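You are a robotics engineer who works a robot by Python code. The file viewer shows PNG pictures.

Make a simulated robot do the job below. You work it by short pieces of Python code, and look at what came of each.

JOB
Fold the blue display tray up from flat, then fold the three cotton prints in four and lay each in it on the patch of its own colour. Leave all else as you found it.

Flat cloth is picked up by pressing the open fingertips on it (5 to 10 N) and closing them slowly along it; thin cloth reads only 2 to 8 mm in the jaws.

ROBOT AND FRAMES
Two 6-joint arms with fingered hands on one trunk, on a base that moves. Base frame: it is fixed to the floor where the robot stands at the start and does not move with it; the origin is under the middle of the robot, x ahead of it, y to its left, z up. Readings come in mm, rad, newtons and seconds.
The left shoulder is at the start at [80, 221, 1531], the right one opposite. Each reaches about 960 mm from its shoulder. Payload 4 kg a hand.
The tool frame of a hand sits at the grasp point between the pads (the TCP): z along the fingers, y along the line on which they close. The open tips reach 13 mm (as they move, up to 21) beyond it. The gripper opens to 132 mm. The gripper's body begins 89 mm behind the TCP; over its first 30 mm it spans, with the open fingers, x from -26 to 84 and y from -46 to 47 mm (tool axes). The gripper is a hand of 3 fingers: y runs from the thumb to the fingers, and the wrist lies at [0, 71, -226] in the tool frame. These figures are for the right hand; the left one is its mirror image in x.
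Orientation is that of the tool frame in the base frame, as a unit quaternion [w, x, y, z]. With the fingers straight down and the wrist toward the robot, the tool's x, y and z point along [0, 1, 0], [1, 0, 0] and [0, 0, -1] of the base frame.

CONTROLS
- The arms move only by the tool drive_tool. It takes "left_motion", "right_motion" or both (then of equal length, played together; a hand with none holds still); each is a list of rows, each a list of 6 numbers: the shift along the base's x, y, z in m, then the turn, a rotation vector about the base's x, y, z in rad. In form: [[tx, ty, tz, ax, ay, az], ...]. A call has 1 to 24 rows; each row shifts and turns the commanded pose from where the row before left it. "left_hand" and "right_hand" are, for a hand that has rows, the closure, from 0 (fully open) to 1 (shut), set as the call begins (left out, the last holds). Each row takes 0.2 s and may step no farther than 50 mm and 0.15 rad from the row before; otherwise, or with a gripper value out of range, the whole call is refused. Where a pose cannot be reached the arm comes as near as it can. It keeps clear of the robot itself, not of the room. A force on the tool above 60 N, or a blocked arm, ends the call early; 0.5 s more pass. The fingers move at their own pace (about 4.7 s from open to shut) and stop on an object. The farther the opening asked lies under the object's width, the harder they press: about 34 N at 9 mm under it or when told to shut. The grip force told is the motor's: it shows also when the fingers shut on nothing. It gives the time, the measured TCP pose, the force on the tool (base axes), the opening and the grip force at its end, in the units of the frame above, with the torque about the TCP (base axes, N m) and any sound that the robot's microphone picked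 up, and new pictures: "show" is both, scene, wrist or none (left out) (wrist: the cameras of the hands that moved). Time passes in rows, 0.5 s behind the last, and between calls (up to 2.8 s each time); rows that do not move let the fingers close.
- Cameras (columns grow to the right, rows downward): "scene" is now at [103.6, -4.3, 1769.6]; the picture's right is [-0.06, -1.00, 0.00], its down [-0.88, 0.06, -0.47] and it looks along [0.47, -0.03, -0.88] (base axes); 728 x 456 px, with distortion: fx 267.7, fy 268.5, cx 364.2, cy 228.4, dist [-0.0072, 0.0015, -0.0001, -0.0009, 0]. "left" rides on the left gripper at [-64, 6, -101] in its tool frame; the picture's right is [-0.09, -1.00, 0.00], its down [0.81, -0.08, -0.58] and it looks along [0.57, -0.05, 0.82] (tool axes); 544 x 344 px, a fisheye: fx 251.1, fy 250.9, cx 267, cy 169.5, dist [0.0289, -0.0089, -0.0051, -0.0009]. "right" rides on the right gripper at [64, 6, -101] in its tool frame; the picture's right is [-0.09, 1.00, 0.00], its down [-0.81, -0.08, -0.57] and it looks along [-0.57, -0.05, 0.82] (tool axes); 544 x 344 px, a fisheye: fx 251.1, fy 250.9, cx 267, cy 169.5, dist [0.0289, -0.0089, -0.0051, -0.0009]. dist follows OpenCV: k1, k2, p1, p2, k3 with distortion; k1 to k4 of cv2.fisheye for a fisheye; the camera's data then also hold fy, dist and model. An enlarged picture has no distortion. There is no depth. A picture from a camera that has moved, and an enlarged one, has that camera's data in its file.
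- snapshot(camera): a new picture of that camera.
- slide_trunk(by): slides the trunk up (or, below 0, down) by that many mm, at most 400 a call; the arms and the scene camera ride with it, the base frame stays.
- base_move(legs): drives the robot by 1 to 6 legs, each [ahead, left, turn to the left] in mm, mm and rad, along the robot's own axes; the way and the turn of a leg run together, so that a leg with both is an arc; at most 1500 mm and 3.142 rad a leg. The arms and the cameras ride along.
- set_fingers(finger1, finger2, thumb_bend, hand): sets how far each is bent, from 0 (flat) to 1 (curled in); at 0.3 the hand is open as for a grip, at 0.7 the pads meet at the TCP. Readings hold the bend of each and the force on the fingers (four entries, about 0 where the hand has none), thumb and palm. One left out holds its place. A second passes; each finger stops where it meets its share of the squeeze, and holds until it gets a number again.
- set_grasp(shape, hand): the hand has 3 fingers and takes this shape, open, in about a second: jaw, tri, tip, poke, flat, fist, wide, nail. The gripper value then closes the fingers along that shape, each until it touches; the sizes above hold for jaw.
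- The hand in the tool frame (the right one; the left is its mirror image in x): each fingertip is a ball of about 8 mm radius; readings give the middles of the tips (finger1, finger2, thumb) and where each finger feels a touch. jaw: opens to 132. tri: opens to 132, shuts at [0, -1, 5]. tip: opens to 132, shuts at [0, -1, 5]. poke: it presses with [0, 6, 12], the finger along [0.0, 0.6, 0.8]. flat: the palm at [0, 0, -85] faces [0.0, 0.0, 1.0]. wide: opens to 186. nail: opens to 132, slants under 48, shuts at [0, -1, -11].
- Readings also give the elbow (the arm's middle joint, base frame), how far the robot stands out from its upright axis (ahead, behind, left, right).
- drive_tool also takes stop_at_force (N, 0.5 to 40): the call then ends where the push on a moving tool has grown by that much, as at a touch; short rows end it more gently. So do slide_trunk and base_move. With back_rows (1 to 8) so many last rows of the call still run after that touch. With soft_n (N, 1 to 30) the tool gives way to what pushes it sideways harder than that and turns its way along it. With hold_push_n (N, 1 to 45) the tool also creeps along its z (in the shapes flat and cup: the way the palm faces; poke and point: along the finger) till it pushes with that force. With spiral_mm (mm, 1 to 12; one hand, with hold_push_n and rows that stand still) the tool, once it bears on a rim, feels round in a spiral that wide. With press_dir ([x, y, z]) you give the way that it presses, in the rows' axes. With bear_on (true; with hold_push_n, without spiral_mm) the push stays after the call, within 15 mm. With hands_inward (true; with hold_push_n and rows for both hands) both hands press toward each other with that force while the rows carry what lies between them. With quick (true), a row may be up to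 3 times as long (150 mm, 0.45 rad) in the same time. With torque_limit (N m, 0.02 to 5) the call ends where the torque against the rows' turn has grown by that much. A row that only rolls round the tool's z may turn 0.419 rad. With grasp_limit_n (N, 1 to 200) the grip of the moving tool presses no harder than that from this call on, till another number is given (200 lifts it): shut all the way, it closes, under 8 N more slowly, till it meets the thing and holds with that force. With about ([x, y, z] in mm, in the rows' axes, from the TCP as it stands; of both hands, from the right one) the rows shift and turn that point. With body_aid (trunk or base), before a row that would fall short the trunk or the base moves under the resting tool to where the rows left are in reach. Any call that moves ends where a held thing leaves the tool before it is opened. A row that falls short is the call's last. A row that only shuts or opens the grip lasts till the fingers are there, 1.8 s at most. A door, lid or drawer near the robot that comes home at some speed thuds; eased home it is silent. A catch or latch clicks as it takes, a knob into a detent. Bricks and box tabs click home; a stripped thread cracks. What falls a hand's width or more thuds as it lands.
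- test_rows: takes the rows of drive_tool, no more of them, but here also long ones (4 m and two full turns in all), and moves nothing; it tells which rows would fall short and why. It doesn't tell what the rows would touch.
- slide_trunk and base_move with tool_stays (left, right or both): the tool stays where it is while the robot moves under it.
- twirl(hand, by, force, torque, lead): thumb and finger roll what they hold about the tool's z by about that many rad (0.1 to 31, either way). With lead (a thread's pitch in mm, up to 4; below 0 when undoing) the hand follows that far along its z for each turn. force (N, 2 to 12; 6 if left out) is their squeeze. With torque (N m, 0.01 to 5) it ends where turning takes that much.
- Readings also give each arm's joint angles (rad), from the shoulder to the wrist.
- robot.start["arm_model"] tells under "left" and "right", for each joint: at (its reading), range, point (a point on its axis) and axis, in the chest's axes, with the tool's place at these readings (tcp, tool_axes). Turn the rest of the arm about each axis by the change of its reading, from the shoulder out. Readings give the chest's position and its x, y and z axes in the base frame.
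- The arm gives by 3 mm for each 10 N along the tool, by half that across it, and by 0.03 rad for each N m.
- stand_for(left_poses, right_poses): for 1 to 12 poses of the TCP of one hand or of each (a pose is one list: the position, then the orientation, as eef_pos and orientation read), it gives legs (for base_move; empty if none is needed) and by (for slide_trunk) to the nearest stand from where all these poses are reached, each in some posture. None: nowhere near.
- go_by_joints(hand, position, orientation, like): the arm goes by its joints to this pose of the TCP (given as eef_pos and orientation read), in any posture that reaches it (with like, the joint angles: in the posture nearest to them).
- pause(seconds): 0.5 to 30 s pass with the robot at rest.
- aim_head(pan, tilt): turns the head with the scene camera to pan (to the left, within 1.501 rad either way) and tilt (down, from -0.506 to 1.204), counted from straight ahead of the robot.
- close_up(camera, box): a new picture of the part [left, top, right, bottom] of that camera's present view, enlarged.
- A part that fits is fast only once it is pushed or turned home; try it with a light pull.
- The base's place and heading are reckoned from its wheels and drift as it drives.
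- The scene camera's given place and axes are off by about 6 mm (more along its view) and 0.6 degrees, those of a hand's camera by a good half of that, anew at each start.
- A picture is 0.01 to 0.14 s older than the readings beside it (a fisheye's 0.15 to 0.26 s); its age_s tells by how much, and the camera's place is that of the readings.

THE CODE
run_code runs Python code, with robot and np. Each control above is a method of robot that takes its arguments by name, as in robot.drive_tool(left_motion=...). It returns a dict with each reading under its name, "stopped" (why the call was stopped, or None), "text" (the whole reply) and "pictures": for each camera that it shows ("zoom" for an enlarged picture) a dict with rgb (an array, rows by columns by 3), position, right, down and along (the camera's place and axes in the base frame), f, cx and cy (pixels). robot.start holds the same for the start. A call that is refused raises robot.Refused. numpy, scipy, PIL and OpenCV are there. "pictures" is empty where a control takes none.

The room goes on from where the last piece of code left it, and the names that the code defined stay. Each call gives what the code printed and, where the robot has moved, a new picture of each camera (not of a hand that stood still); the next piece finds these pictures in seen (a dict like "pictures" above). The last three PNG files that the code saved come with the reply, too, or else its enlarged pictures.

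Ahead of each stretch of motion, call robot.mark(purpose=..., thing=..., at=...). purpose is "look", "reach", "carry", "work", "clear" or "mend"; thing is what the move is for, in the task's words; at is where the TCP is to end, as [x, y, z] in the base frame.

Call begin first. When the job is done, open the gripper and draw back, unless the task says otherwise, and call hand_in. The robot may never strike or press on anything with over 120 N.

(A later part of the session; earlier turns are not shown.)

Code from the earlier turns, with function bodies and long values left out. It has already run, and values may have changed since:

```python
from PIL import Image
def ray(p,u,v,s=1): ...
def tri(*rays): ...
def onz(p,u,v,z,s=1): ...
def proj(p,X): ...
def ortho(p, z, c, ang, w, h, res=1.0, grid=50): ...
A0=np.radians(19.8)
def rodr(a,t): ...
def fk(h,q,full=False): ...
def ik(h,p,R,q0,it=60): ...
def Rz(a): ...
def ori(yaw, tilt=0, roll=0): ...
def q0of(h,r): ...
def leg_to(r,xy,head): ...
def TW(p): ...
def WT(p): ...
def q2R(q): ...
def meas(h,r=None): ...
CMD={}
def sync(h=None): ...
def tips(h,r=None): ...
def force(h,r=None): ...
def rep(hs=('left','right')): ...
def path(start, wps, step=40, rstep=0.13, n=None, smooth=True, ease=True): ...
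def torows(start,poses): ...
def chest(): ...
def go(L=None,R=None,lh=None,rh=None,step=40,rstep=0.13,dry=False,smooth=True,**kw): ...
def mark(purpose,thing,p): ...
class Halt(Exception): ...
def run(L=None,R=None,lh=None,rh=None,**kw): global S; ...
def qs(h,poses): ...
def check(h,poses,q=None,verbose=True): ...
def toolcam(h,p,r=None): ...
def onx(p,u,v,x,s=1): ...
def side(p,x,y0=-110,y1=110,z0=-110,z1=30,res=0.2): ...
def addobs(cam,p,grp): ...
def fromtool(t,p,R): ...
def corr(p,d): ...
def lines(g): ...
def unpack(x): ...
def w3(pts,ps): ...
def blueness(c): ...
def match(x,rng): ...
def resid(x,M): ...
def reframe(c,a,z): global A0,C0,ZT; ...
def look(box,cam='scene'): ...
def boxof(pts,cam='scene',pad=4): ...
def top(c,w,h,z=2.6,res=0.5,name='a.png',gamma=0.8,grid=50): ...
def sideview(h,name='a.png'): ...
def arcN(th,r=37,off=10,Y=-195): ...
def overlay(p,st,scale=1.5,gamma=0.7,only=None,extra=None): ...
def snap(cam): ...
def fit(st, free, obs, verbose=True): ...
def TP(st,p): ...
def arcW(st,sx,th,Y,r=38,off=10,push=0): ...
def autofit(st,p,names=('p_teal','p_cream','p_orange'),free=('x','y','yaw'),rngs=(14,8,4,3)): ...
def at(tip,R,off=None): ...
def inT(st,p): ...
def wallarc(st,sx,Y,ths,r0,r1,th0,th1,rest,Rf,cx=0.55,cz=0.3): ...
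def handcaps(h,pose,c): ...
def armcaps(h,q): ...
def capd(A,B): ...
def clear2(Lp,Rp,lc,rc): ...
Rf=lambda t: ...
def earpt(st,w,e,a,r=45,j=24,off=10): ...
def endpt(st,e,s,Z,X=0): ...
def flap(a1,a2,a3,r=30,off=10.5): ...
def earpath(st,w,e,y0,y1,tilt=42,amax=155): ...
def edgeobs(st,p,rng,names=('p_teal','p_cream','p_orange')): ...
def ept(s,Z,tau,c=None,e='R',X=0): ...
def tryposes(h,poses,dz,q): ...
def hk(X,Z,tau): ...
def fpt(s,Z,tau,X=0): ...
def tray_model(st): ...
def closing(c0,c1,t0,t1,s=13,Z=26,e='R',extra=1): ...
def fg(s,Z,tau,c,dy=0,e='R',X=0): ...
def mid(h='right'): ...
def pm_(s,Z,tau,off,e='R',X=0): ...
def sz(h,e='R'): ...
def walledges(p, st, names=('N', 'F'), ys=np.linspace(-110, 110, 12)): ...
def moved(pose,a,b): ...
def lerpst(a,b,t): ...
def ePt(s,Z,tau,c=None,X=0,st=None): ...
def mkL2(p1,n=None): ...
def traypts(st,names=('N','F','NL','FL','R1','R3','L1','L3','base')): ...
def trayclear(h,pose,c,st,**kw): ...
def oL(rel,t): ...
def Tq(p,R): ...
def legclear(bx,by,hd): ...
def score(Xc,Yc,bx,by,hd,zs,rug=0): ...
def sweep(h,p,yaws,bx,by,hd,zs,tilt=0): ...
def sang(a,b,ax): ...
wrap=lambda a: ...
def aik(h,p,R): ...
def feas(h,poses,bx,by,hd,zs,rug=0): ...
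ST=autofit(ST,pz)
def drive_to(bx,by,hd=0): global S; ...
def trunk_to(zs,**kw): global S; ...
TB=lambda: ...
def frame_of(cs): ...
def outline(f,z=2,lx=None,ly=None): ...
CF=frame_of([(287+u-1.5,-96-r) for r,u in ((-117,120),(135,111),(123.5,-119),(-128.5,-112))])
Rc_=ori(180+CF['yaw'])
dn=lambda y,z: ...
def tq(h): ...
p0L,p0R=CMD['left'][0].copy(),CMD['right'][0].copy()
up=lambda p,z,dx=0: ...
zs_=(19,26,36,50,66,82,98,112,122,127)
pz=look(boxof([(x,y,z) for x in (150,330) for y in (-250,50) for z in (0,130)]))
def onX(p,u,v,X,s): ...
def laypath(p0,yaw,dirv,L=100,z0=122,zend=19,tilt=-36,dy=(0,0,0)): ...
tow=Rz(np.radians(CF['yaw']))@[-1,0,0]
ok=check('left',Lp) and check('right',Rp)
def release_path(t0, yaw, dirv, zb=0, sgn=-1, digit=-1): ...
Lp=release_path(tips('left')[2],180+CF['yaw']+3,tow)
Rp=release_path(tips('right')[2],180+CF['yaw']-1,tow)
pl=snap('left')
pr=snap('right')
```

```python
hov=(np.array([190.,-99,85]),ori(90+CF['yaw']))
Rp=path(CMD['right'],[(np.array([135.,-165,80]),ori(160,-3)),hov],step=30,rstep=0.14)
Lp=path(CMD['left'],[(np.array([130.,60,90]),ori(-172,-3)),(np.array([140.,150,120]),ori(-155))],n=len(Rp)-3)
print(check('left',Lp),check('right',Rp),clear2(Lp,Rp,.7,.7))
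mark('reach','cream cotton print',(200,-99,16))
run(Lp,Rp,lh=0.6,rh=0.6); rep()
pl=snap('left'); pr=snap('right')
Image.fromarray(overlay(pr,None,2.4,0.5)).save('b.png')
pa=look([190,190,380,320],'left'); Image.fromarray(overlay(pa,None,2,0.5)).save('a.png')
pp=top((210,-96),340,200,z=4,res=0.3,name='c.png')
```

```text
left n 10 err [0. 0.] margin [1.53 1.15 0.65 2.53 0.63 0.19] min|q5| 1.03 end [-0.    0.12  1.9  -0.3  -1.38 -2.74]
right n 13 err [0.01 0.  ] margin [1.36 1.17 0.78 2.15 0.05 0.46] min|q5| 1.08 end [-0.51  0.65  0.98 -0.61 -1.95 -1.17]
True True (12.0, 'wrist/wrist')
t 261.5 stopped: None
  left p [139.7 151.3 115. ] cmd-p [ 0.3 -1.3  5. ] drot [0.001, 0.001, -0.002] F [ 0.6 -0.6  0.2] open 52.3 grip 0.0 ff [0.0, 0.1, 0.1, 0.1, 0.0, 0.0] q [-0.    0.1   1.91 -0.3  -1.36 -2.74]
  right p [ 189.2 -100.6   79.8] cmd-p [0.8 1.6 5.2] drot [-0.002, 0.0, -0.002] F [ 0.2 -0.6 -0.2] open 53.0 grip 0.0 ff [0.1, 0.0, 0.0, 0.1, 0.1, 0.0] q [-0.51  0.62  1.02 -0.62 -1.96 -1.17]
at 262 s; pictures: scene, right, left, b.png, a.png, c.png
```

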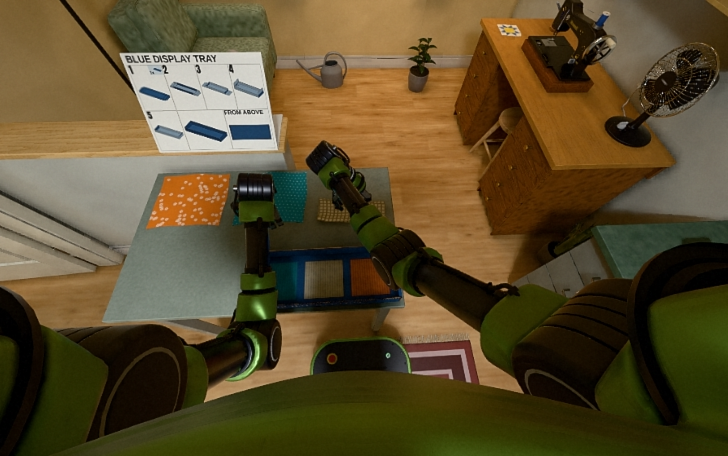

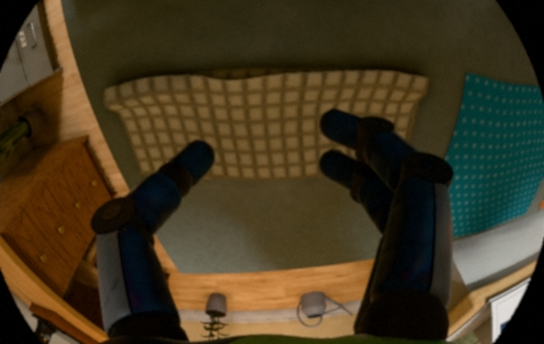

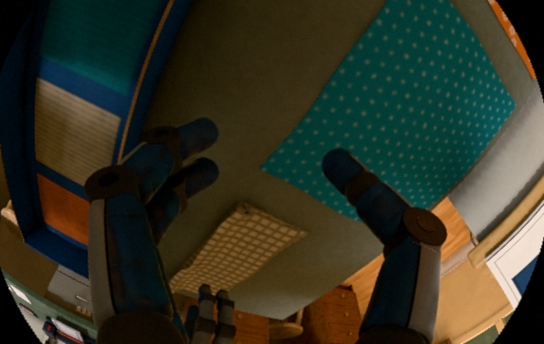

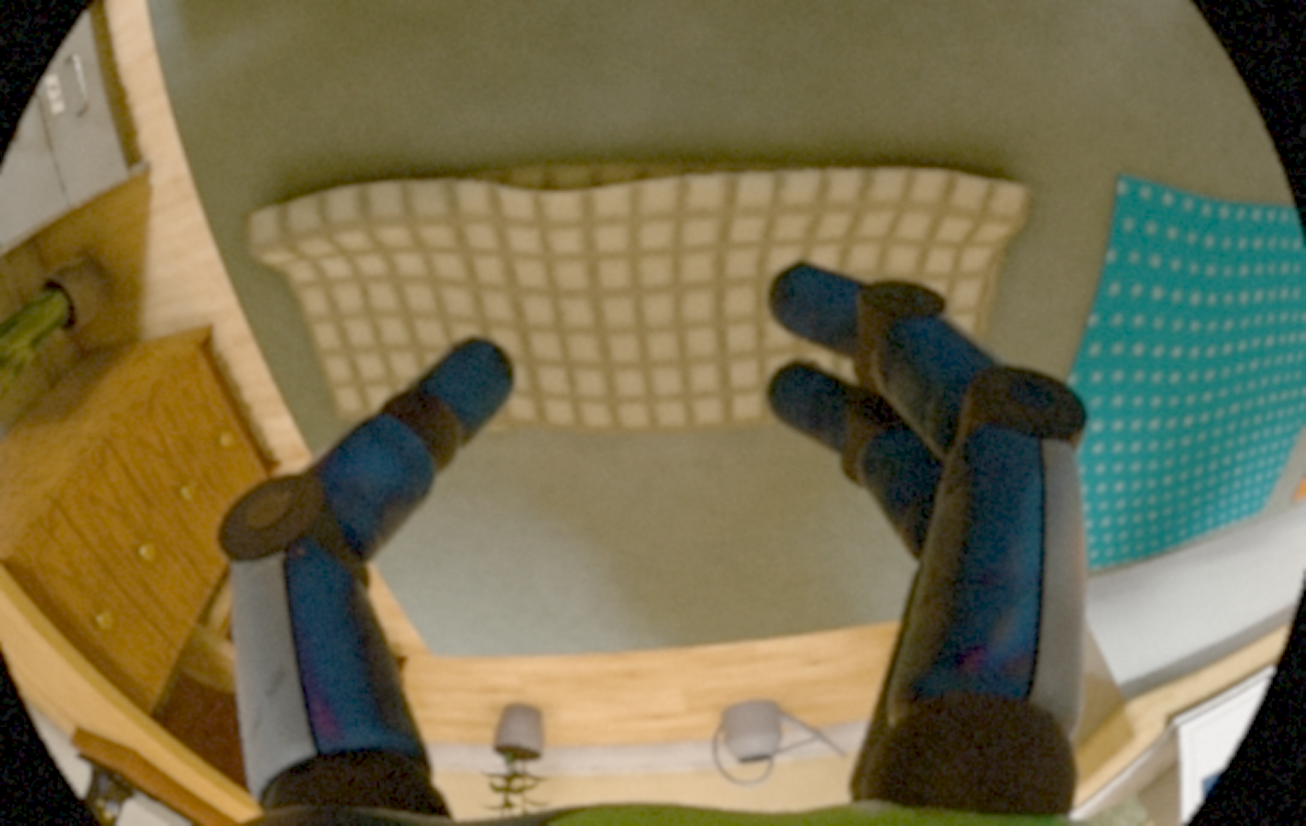

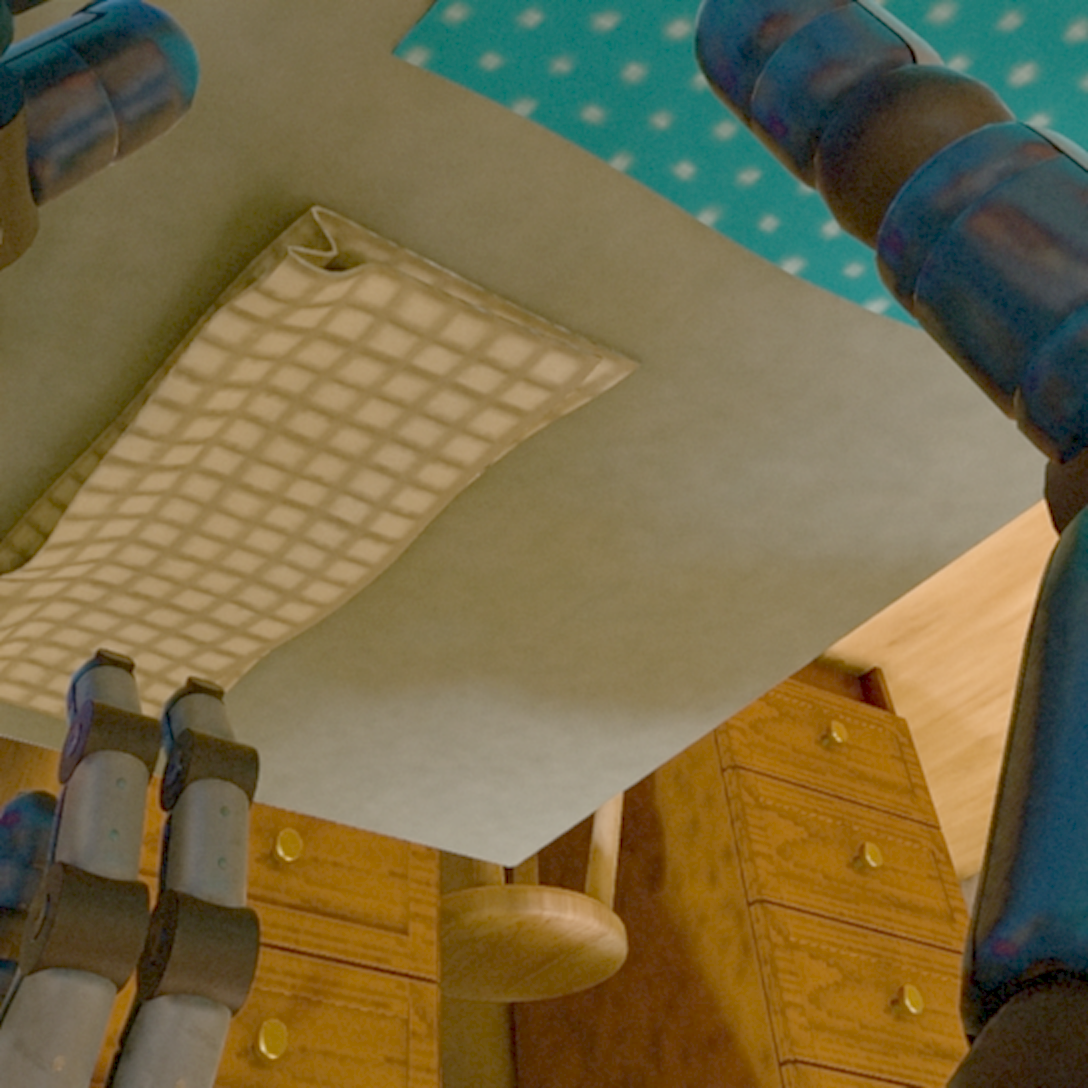

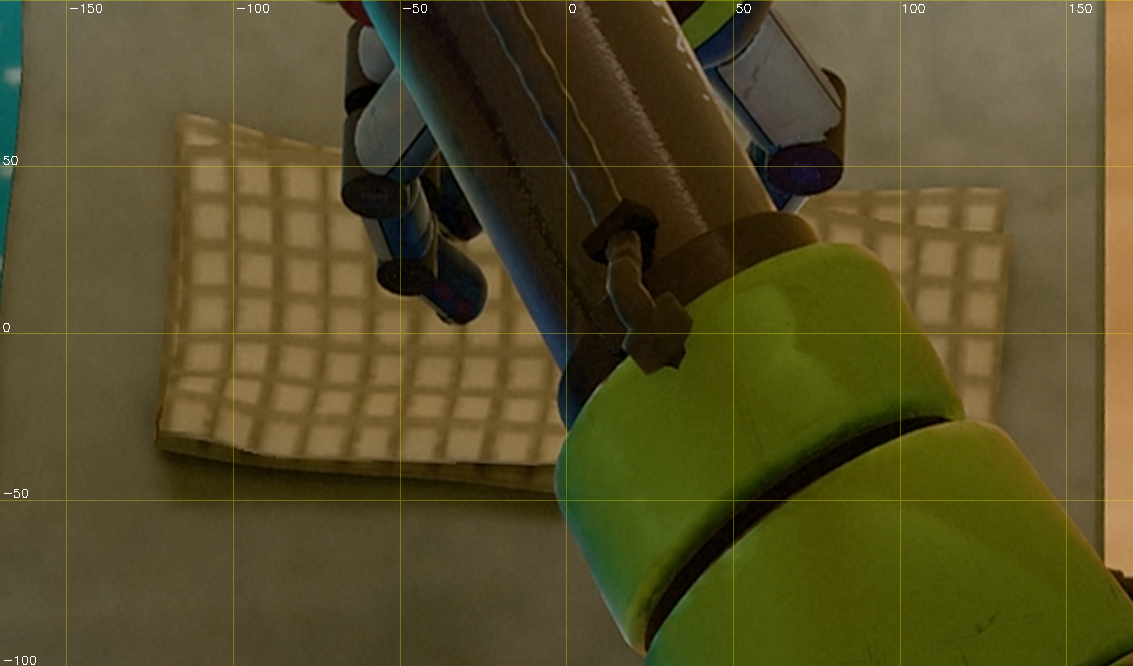

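```python
sync()
SF=dict(x=213.5,y=-100.5,yaw=-4,lx=102,ly=252)
ex_={'c':outline(SF,4),'m':[TP(SF,(50,0,4)),TP(SF,(-50,0,4))]}
Image.fromarray(overlay(pr,None,2,0.5,extra=ex_)).save('a.png')
R2_=ori(90+SF['yaw']); g=lambda z:(TP(SF,(-5,0,z)),R2_)
Rp=path(CMD['right'],[g(45),g(23)],step=16)
print(check('right',Rp))
mark('work','cream cotton print',g(16)[0])
run(None,Rp,rh=0.73); rep(['right'])
try: run(None,[CMD['right']]*5,hold_push_n=8)
except Halt as e: print(e)
rep(['right']); print(tips('right').round(1),tq('right'))
pr1=snap('right'); Image.fromarray(overlay(pr1,None,2,0.5,extra=ex_)).save('b.png')
```

```text
right n 5 err [0.04 0.  ] margin [1.36 1.37 0.51 2.26 0.09 1.86] min|q5| 1.71 end [-0.49  0.79  0.54 -0.57 -1.71 -0.98]
True
t 263.1 stopped: None
  right p [ 208.7 -100.3   23.2] cmd-p [-0.2  0.1 -0.2] drot [0.003, -0.003, -0.001] F [ 0.5 -0.1  0.2] open 33.8 grip 0.2 ff [0.0, 0.0, 0.1, 0.0, 0.0, 0.0] q [-0.5   0.77  0.59 -0.57 -1.73 -0.99]
t 264.1 stopped: None
  >> left_mean force: [0.76, -0.45, 0.22]
  >> right_mean force: [0.26, 0.23, 1.8]
  >> right hand out of reach, approached as far as the arm can: row 4 (row 4: the arm is stretched; short by 0.0 mm and 0.0 rad)
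  left p [139.2 151.5 115.1] cmd-p [ 0.5 -0.2 -0.1] drot [0.0, 0.0, 0.0] F [ 0.5 -0.5  0.4] open 52.3 grip 0.1 ff [0.0, 0.0, 0.0, 0.0, 0.1, 0.0] q [-0.    0.1   1.91 -0.3  -1.36 -2.74]
  right p [210.  -99.   15.7] cmd-p [0. 0. 0.] drot [0.0, 0.0, 0.0] F [1.1 0.  5.4] open 34.1 grip 0.1 ff [0.0, 0.0, 0.0, 0.1, 0.0, 0.0] q [-0.5   0.83  0.45 -0.56 -1.67 -0.95]
fell short
t 264.1 stopped: None
  >> left_mean force: [0.76, -0.45, 0.22]
  >> right_mean force: [0.26, 0.23, 1.8]
  >> right hand out of reach, approached as far as the arm can: row 4 (row 4: the arm is stretched; short by 0.0 mm and 0.0 rad)
  right p [210.  -99.   15.7] cmd-p [0. 0. 0.] drot [0.0, 0.0, 0.0] F [1.1 0.  5.4] open 34.1 grip 0.1 ff [0.0, 0.0, 0.0, 0.1, 0.0, 0.0] q [-0.5   0.83  0.45 -0.56 -1.67 -0.95]
[[ 199.9  -73.3   11.3]
 [ 223.6  -74.9   10. ]
 [ 208.5 -126.3   11.4]] [ 0.21  0.04 -0.02]
at 264 s; pictures: scene, right, a.png, b.png
```

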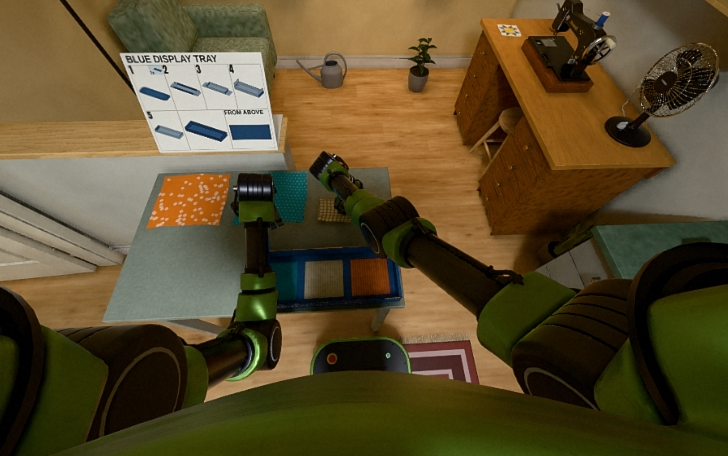

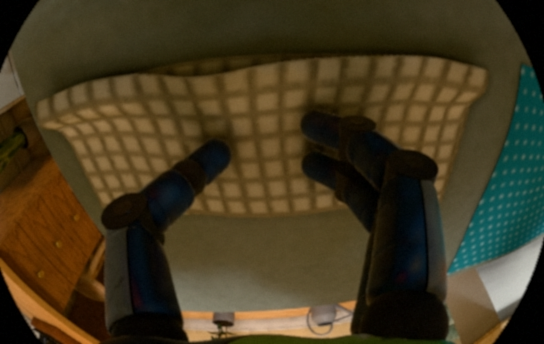

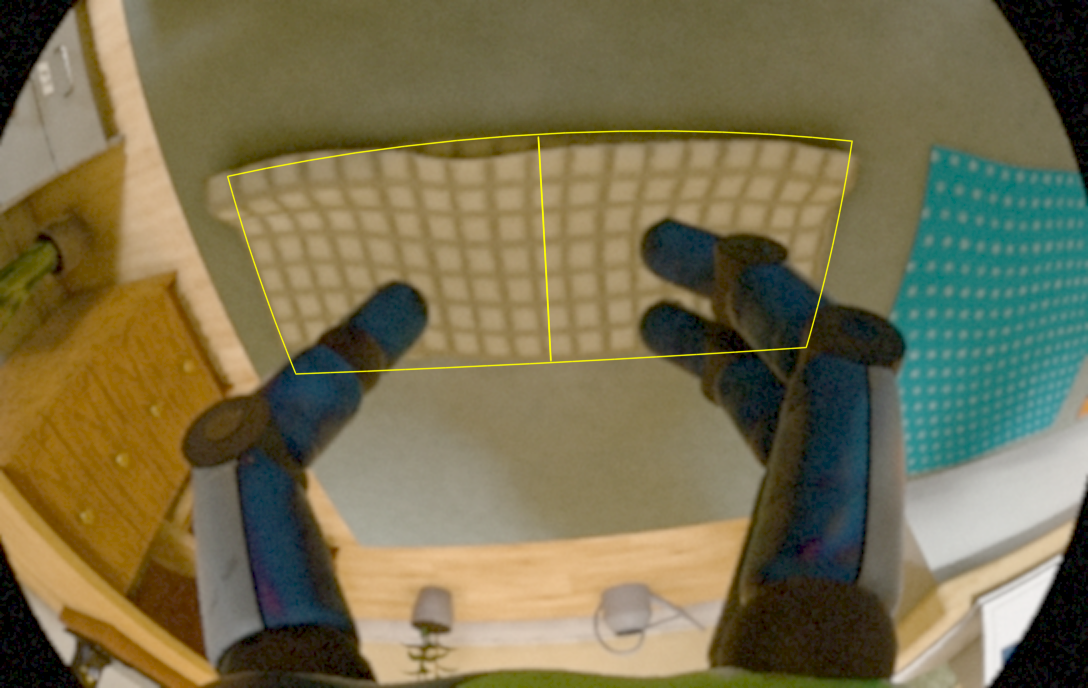

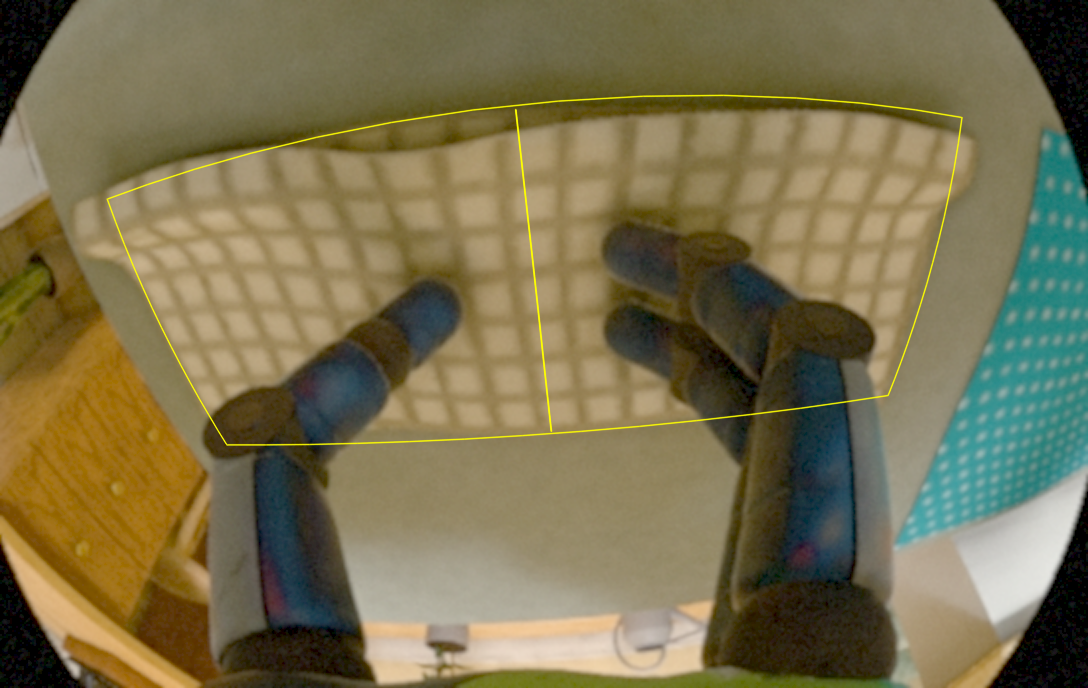

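```python
S=robot.slide_trunk(by=-15,tool_stays='right'); sync(); rep(['right'])
try:
    run(None,[(CMD['right'][0],ori(90+SF['yaw'],0.7))]*3,hold_push_n=8); rep(['right']); print(tips('right').round(1),tq('right'))
    run(None,[CMD['right']]*9,rh=1.0,hold_push_n=8,grasp_limit_n=20)
except Halt as e: print(e)
rep(['right']); print(tips('right').round(1),tq('right'))
pr1=snap('right'); Image.fromarray(overlay(pr1,None,2,0.5,extra=ex_)).save('b.png')
pa=look([190,190,380,320],'left'); Image.fromarray(overlay(pa,None,1.6,0.5)).save('a.png')
pp=top((210,-96),340,200,z=4,res=0.3,name='c.png')
```

```text
t 265.8 stopped: None
  right p [209.9 -99.4  15.4] cmd-p [0. 0. 0.] drot [0.0, 0.0, 0.0] F [ 0.7 -0.7  5.9] open 36.0 grip 0.0 ff [0.1, 0.1, 0.0, 0.1, 0.0, 0.0] q [-0.5   0.83  0.45 -0.56 -1.67 -0.95]
t 267.1 stopped: None
  >> left_mean force: [0.26, -0.71, -0.17]
  >> right_mean force: [0.69, 2.17, 9.01]
  right p [212.7 -97.   15.2] cmd-p [0. 0. 0.] drot [0.0, 0.0, 0.0] F [0.4 1.9 7.9] open 36.7 grip 0.1 ff [0.0, 0.0, 0.0, 0.0, 0.0, 0.0] q [-0.5   0.85  0.4  -0.56 -1.64 -0.94]
[[ 202.7  -70.9   10.3]
 [ 225.9  -72.    10.4]
 [ 211.4 -124.4   10.7]] [ 0.1  -0.07  0.01]
t 271.0 stopped: None
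  >> left_mean force: [-0.27, -0.51, -0.49]
  >> right_mean force: [0.65, -0.37, 6.75]
  right p [209.2 -99.2  13.5] cmd-p [0. 0. 0.] drot [0.0, 0.0, 0.0] F [ 0.2 -1.4  7.8] open 6.7 grip 20.0 ff [0.0, 0.0, 0.0, 0.1, 0.0, 0.0] q [-0.5   0.78  0.53 -0.56 -1.68 -0.97]
[[ 197.2  -91.9   10.1]
 [ 221.8  -95.1   10.4]
 [ 208.6 -108.2   11.5]] [-0.04  0.12 -0.01]
at 271 s; pictures: scene, right, b.png, a.png, c.png
```

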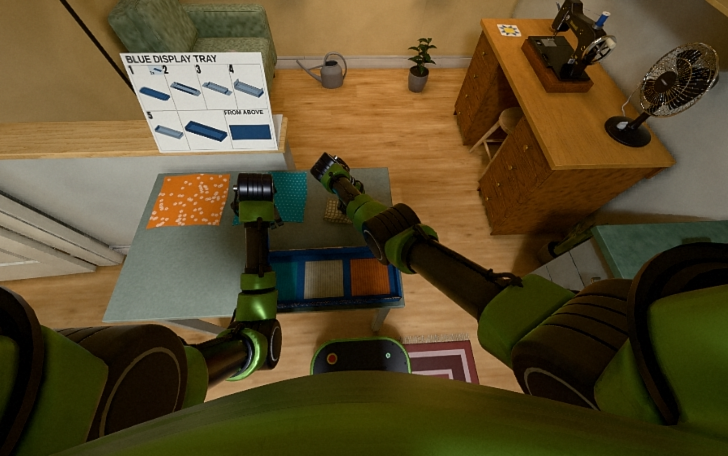

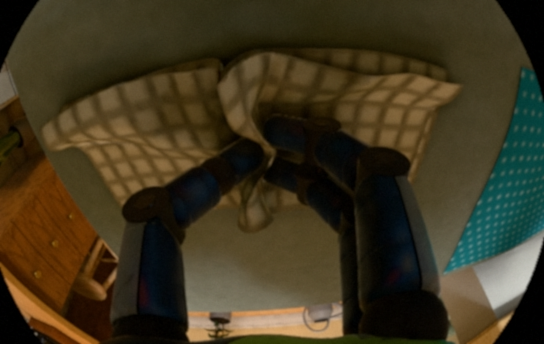

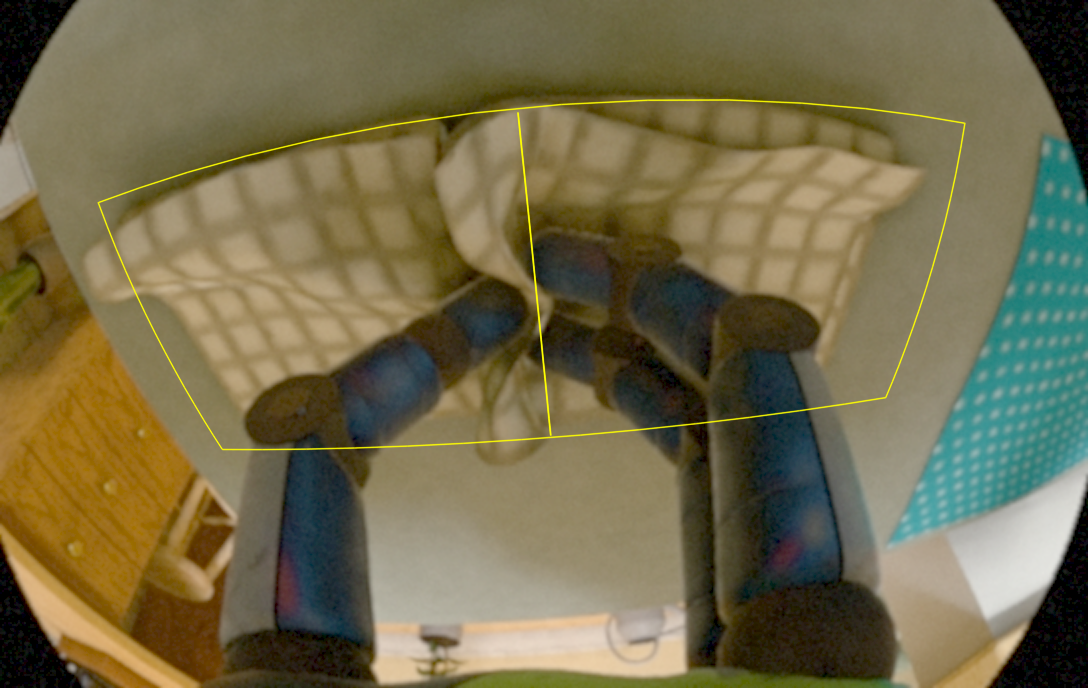

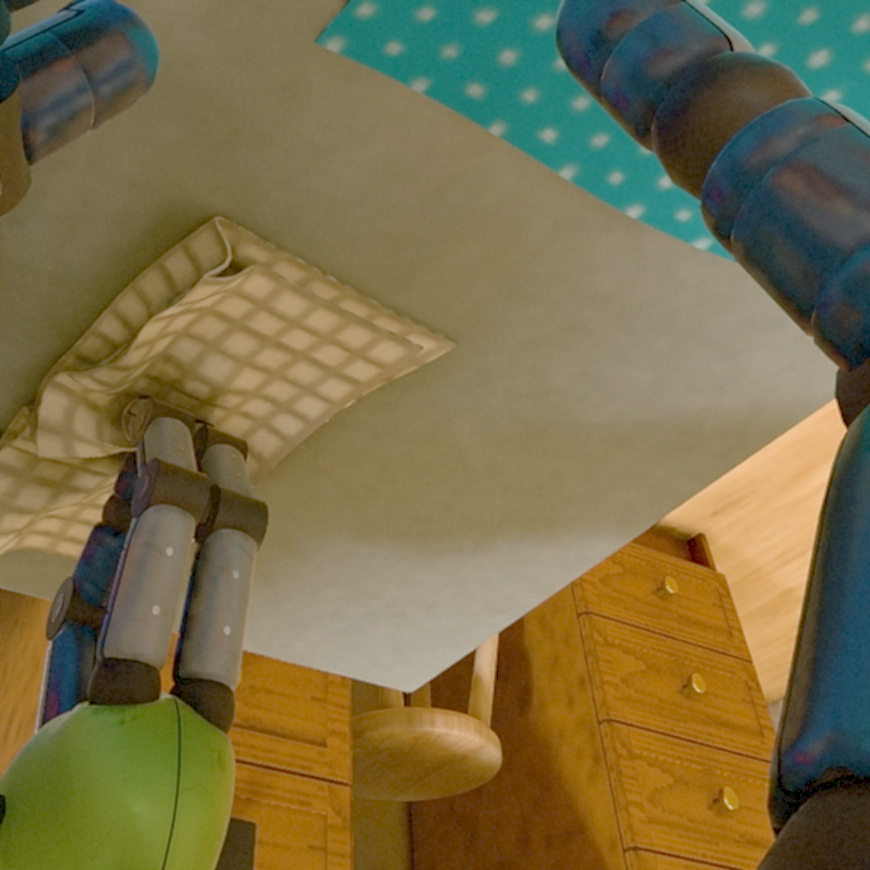

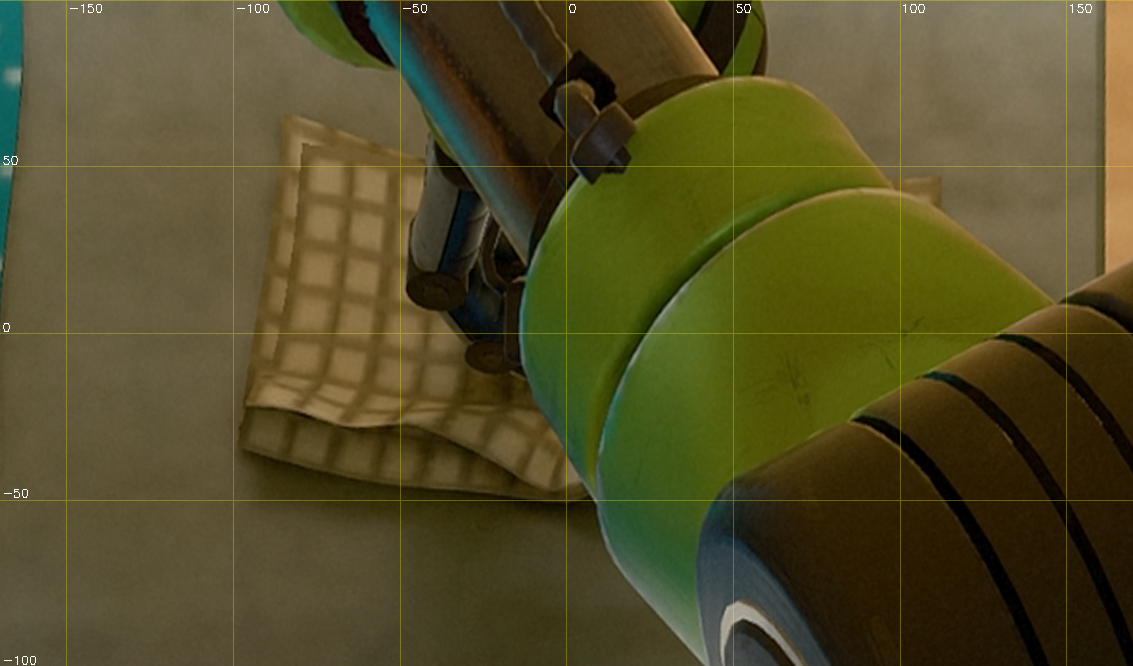

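```python
def feas_now(h,poses,dz=0):
    c,Rc=chest(); c=c+Rc[:,2]*dz
    return np.array([np.r_[aik(h,Rc.T@(TW(p)-c),Rc.T@Rz(A0)@R)] for p,R in poses])
print(WT(S['chest position']))
T=[((209,-100,140),ori(86)),((150,-70,180),ori(88,5)),((50,0,180),ori(90,5)),((-45,55,178),ori(90,5)),((-45,55,125),ori(90,3)),((-45,0,75),ori(90,18)),((-45,-48,21),ori(90,32)),((-45,-100,30),ori(90,10))]
for dz in (125,160): print(feas_now('right',[(np.array(p,float),R) for p,R in T],dz)[:,[2,4,5,6]].round(2).T)
mark('carry','cream cotton print',(-45,-48,21))
S=robot.slide_trunk(by=130); sync(); rep()
pr1=snap('right'); Image.fromarray(overlay(pr1,None,2,0.5)).save('b.png')
pl=snap('left'); Image.fromarray(overlay(pl,None,2,0.5)).save('a.png')
pz=look(boxof([(x,y,z) for x in (130,290) for y in (-200,0) for z in (0,160)])); Image.fromarray(overlay(pz,None,1.5,0.6)).save('c.png')
```

```text
[-405.6   -90.88  605.6 ]
[[  0.44   1.1    1.3    1.38   1.18   1.4    1.39   1.38]
 [ -1.65  -1.94  -2.09  -2.21  -2.08  -1.8   -1.44  -1.74]
 [ -0.95  -1.1   -0.97  -0.76  -0.68  -0.76  -0.92  -0.86]
 [716.52 650.95 617.38 601.28 638.08 597.08 599.19 601.53]]
[[  0.21   0.98   1.19   1.28   1.05   1.27   1.24   1.23]
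 [ -1.52  -1.85  -2.    -2.11  -1.97  -1.69  -1.33  -1.64]
 [ -0.87  -1.04  -0.92  -0.71  -0.64  -0.73  -0.91  -0.81]
 [734.86 668.71 636.02 620.46 659.1  622.03 627.62 629.  ]]
t 273.4 stopped: None
  left p [139.3 150.9 244.9] cmd-p [0. 0. 0.] drot [0.0, 0.0, 0.0] F [-0.1 -0.8 -0.3] open 52.3 grip 0.1 ff [0.0, 0.0, 0.0, 0.0, 0.1, 0.0] q [-0.01  0.09  1.92 -0.31 -1.37 -2.73]
  right p [208.5 -99.7 139.4] cmd-p [0. 0. 0.] drot [0.0, 0.0, 0.0] F [ 0.3  0.2 -0.3] open 5.5 grip 20.0 ff [0.1, 0.0, 0.0, 0.0, 0.0, 0.1] q [-0.49  0.77  0.55 -0.56 -1.68 -0.98]
at 275 s; pictures: scene, right, left, b.png, a.png, c.png
```

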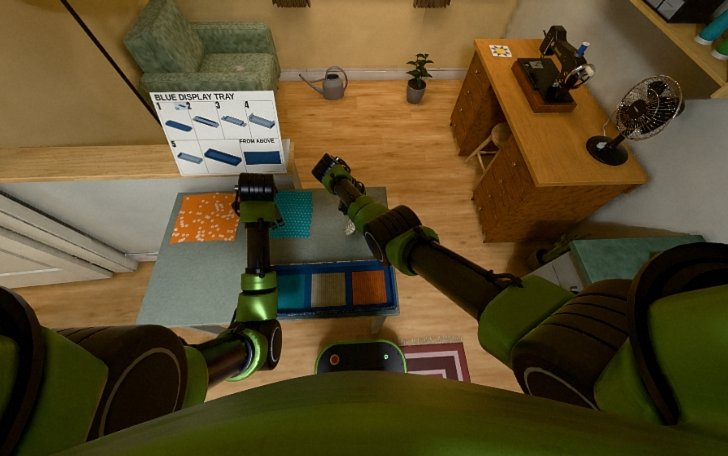

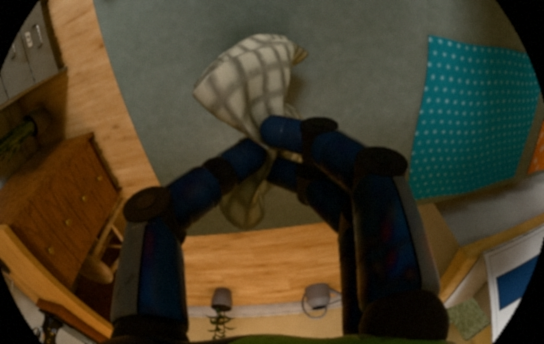

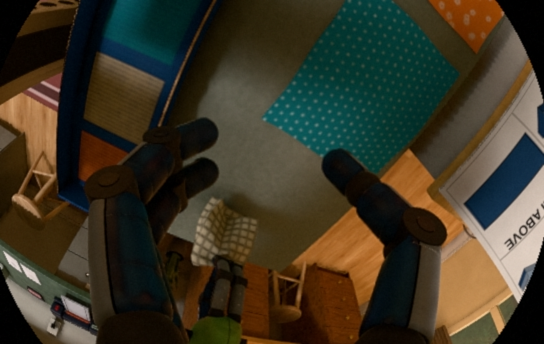

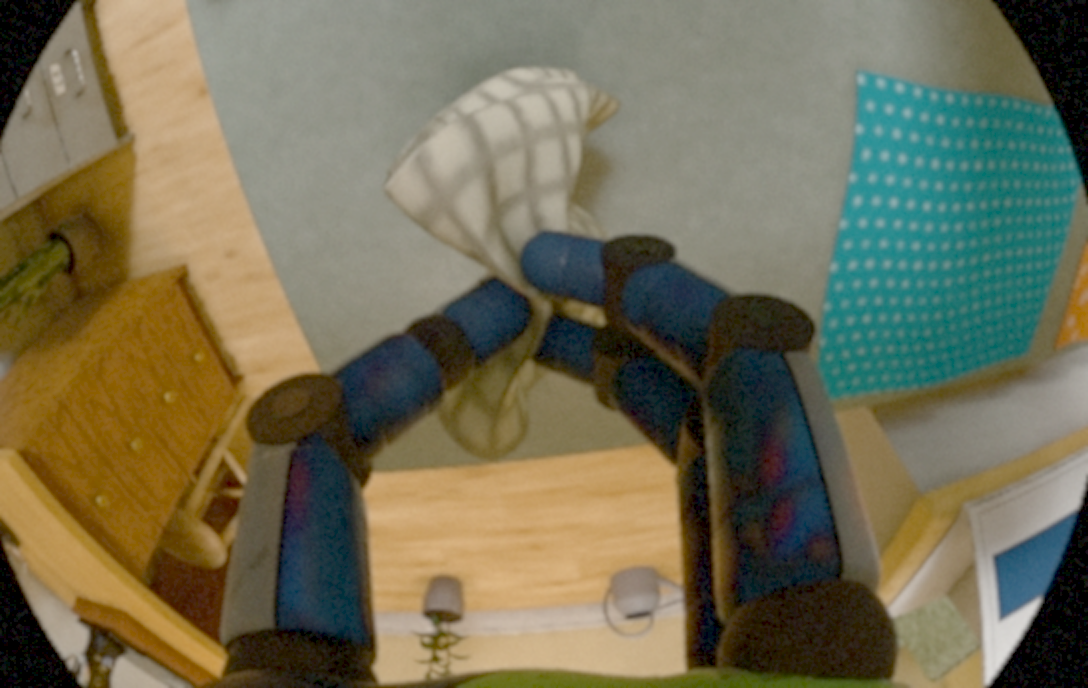

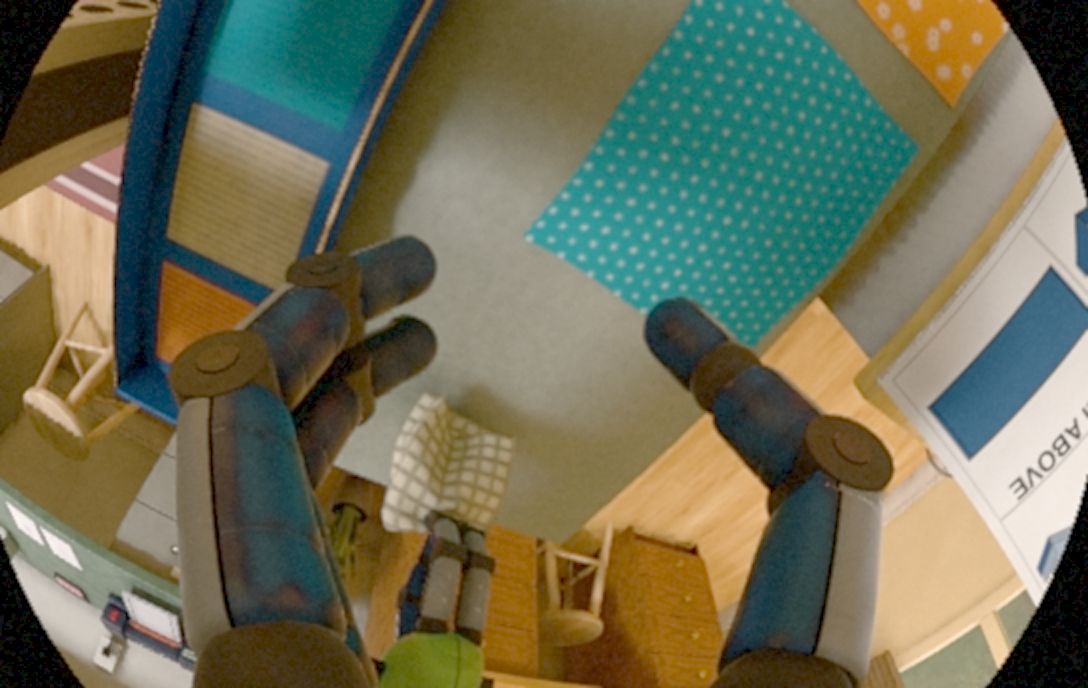

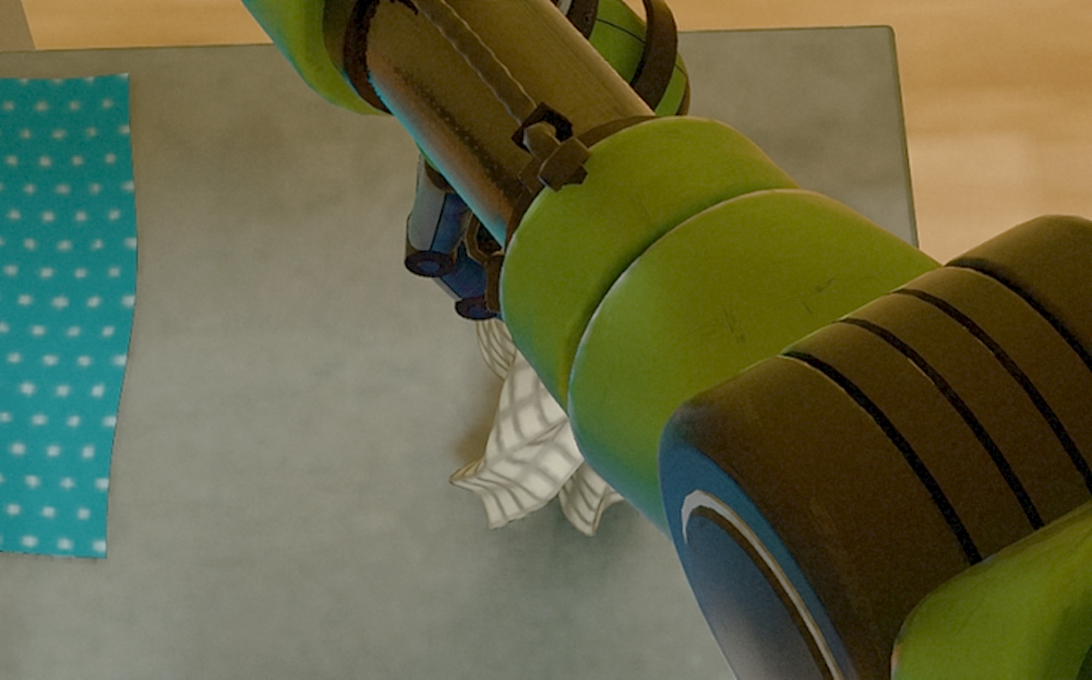

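```python
pa=look([175,180,280,285],'left'); Image.fromarray(overlay(pa,None,1.7,0.5)).save('a.png')
pb=look([170,10,340,240],'right'); Image.fromarray(overlay(pb,None,1.7,0.5)).save('b.png')
pz=look([335,205,370,240]); Image.fromarray(overlay(pz,None,1.3,0.6)).save('c.png')
```

```text
at 275 s; pictures: a.png, b.png, c.png
```

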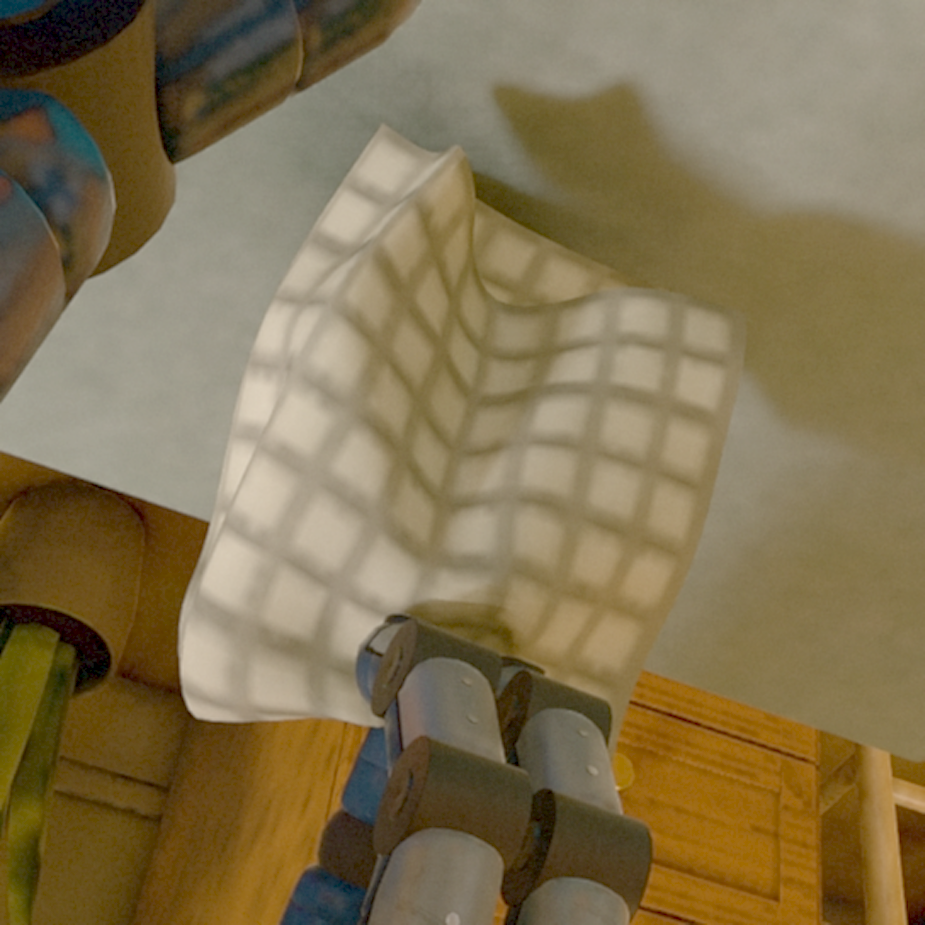

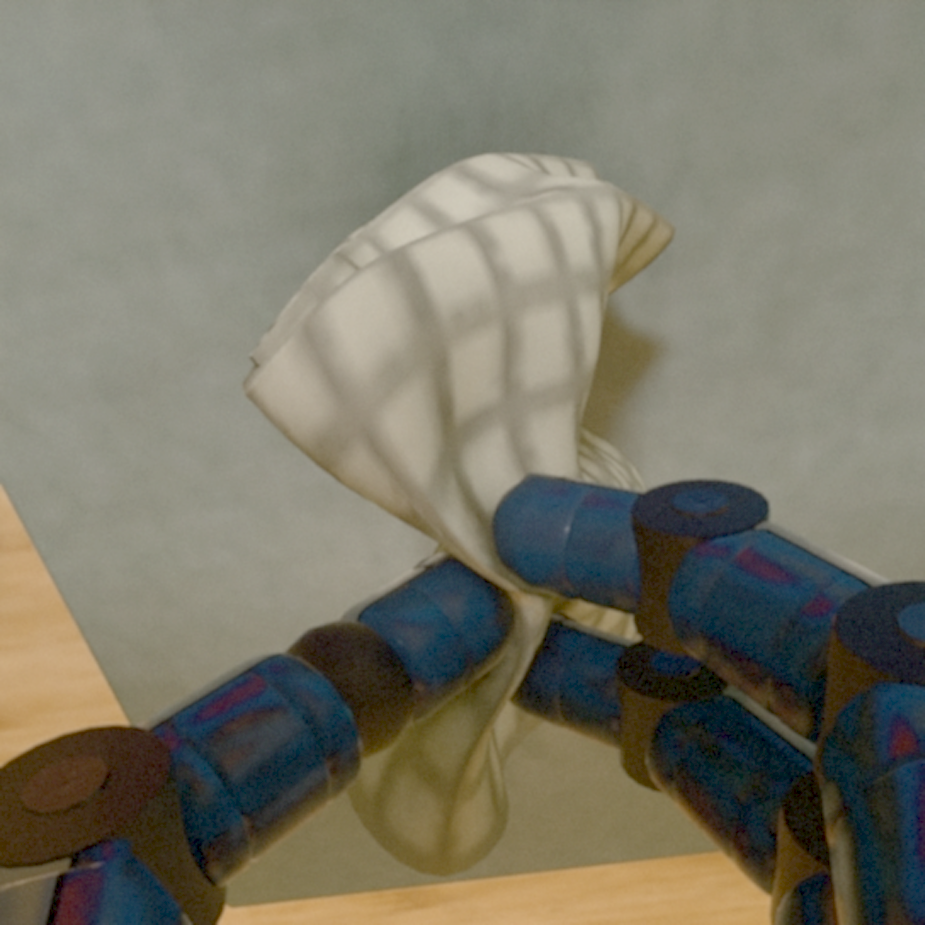

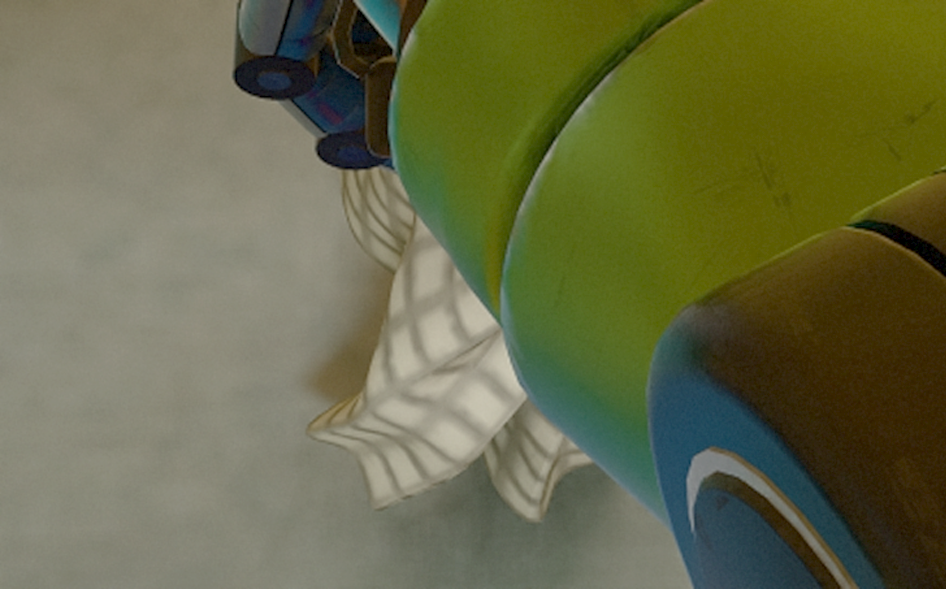

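```python
pz=look(TB()); s1=autofit(ST,pz); ST.update(x=s1['x'],y=s1['y'],yaw=s1['yaw'])
yt=90+ST['yaw']; Tp=lambda y,z,x=-4:TP(ST,(x,y,z))
K=[(CMD['right'][0]+[-25,12,28],ori(87,10)),(np.array([90.,-20,180]),ori(89,20)),(Tp(58,172,10),ori(yt,25)),(Tp(62,135),ori(yt,22))]
Rp=path(CMD['right'],K,step=32,rstep=0.1)
K2=[(Tp(58-d,z),ori(yt,t)) for d,z,t in ((4,120,22),(14,110,23),(32,99,26),(53,82,30),(73,62,35),(90,42,40),(102,28,44),(107,22,45))]
Rp2=path(Rp[-1],K2,step=13,rstep=0.08)
print(check('right',Rp+Rp2),clear2([CMD['left']],Rp+Rp2,0.6,1),min(trayclear('right',a,1,ST,names=('N','F','R1','L1')) for a in Rp+Rp2))
print(feas_now('right',Rp+Rp2)[:,4].round(2))
if check('right',Rp+Rp2,verbose=False):
    mark('carry','cream cotton print',Rp2[-1][0])
    try: run(None,Rp); pa=look(TB()); run(None,Rp2)
    except Halt as e: print(e)
    rep(['right']); print(inT(ST,tips('right')))
    Image.fromarray(overlay(pa,None,1.5,0.6)).save('a.png')
    pr1=snap('right'); Image.fromarray(overlay(pr1,None,2,0.5)).save('b.png')
    pp=top((-42,0),260,200,z=5,res=0.25,name='c.png')
```

```text
{'x': -41.5, 'y': -2.3, 'yaw': 0.5} rms 0.55 max 1.3
edge points 51
right n 27 err [0.05 0.  ] margin [0.96 1.07 0.67 2.33 0.03 1.88] min|q5| 1.26 end [-0.51 -0.08  1.39  0.1  -1.26 -1.1 ]
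True (1.1, 'fore/wrist') (38.1, 'cam/N')
[-1.73 -1.8  -1.84 -1.88 -1.91 -1.92 -1.94 -1.96 -1.97 -1.97 -1.96 -1.93 -1.9  -1.88 -1.86 -1.82 -1.78 -1.74 -1.69 -1.64 -1.58 -1.53 -1.46 -1.4
 -1.34 -1.27 -1.25]
t 282.3 stopped: None
  right p [-46.1 -51.1  23.5] cmd-p [ 1.  -0.2 -1.5] drot [-0.009, 0.008, 0.003] F [-1.5  1.1  1.7] open 5.3 grip 20.2 ff [0.0, 0.0, 0.1, 0.0, 0.1, 0.0] q [-0.52 -0.1   1.4   0.1  -1.24 -1.09]
[[-17.69 -42.06  25.37]
 [  7.21 -43.12  24.85]
 [ -5.75 -52.69  15.82]]
at 282 s; pictures: scene, right, a.png, b.png, c.png
```

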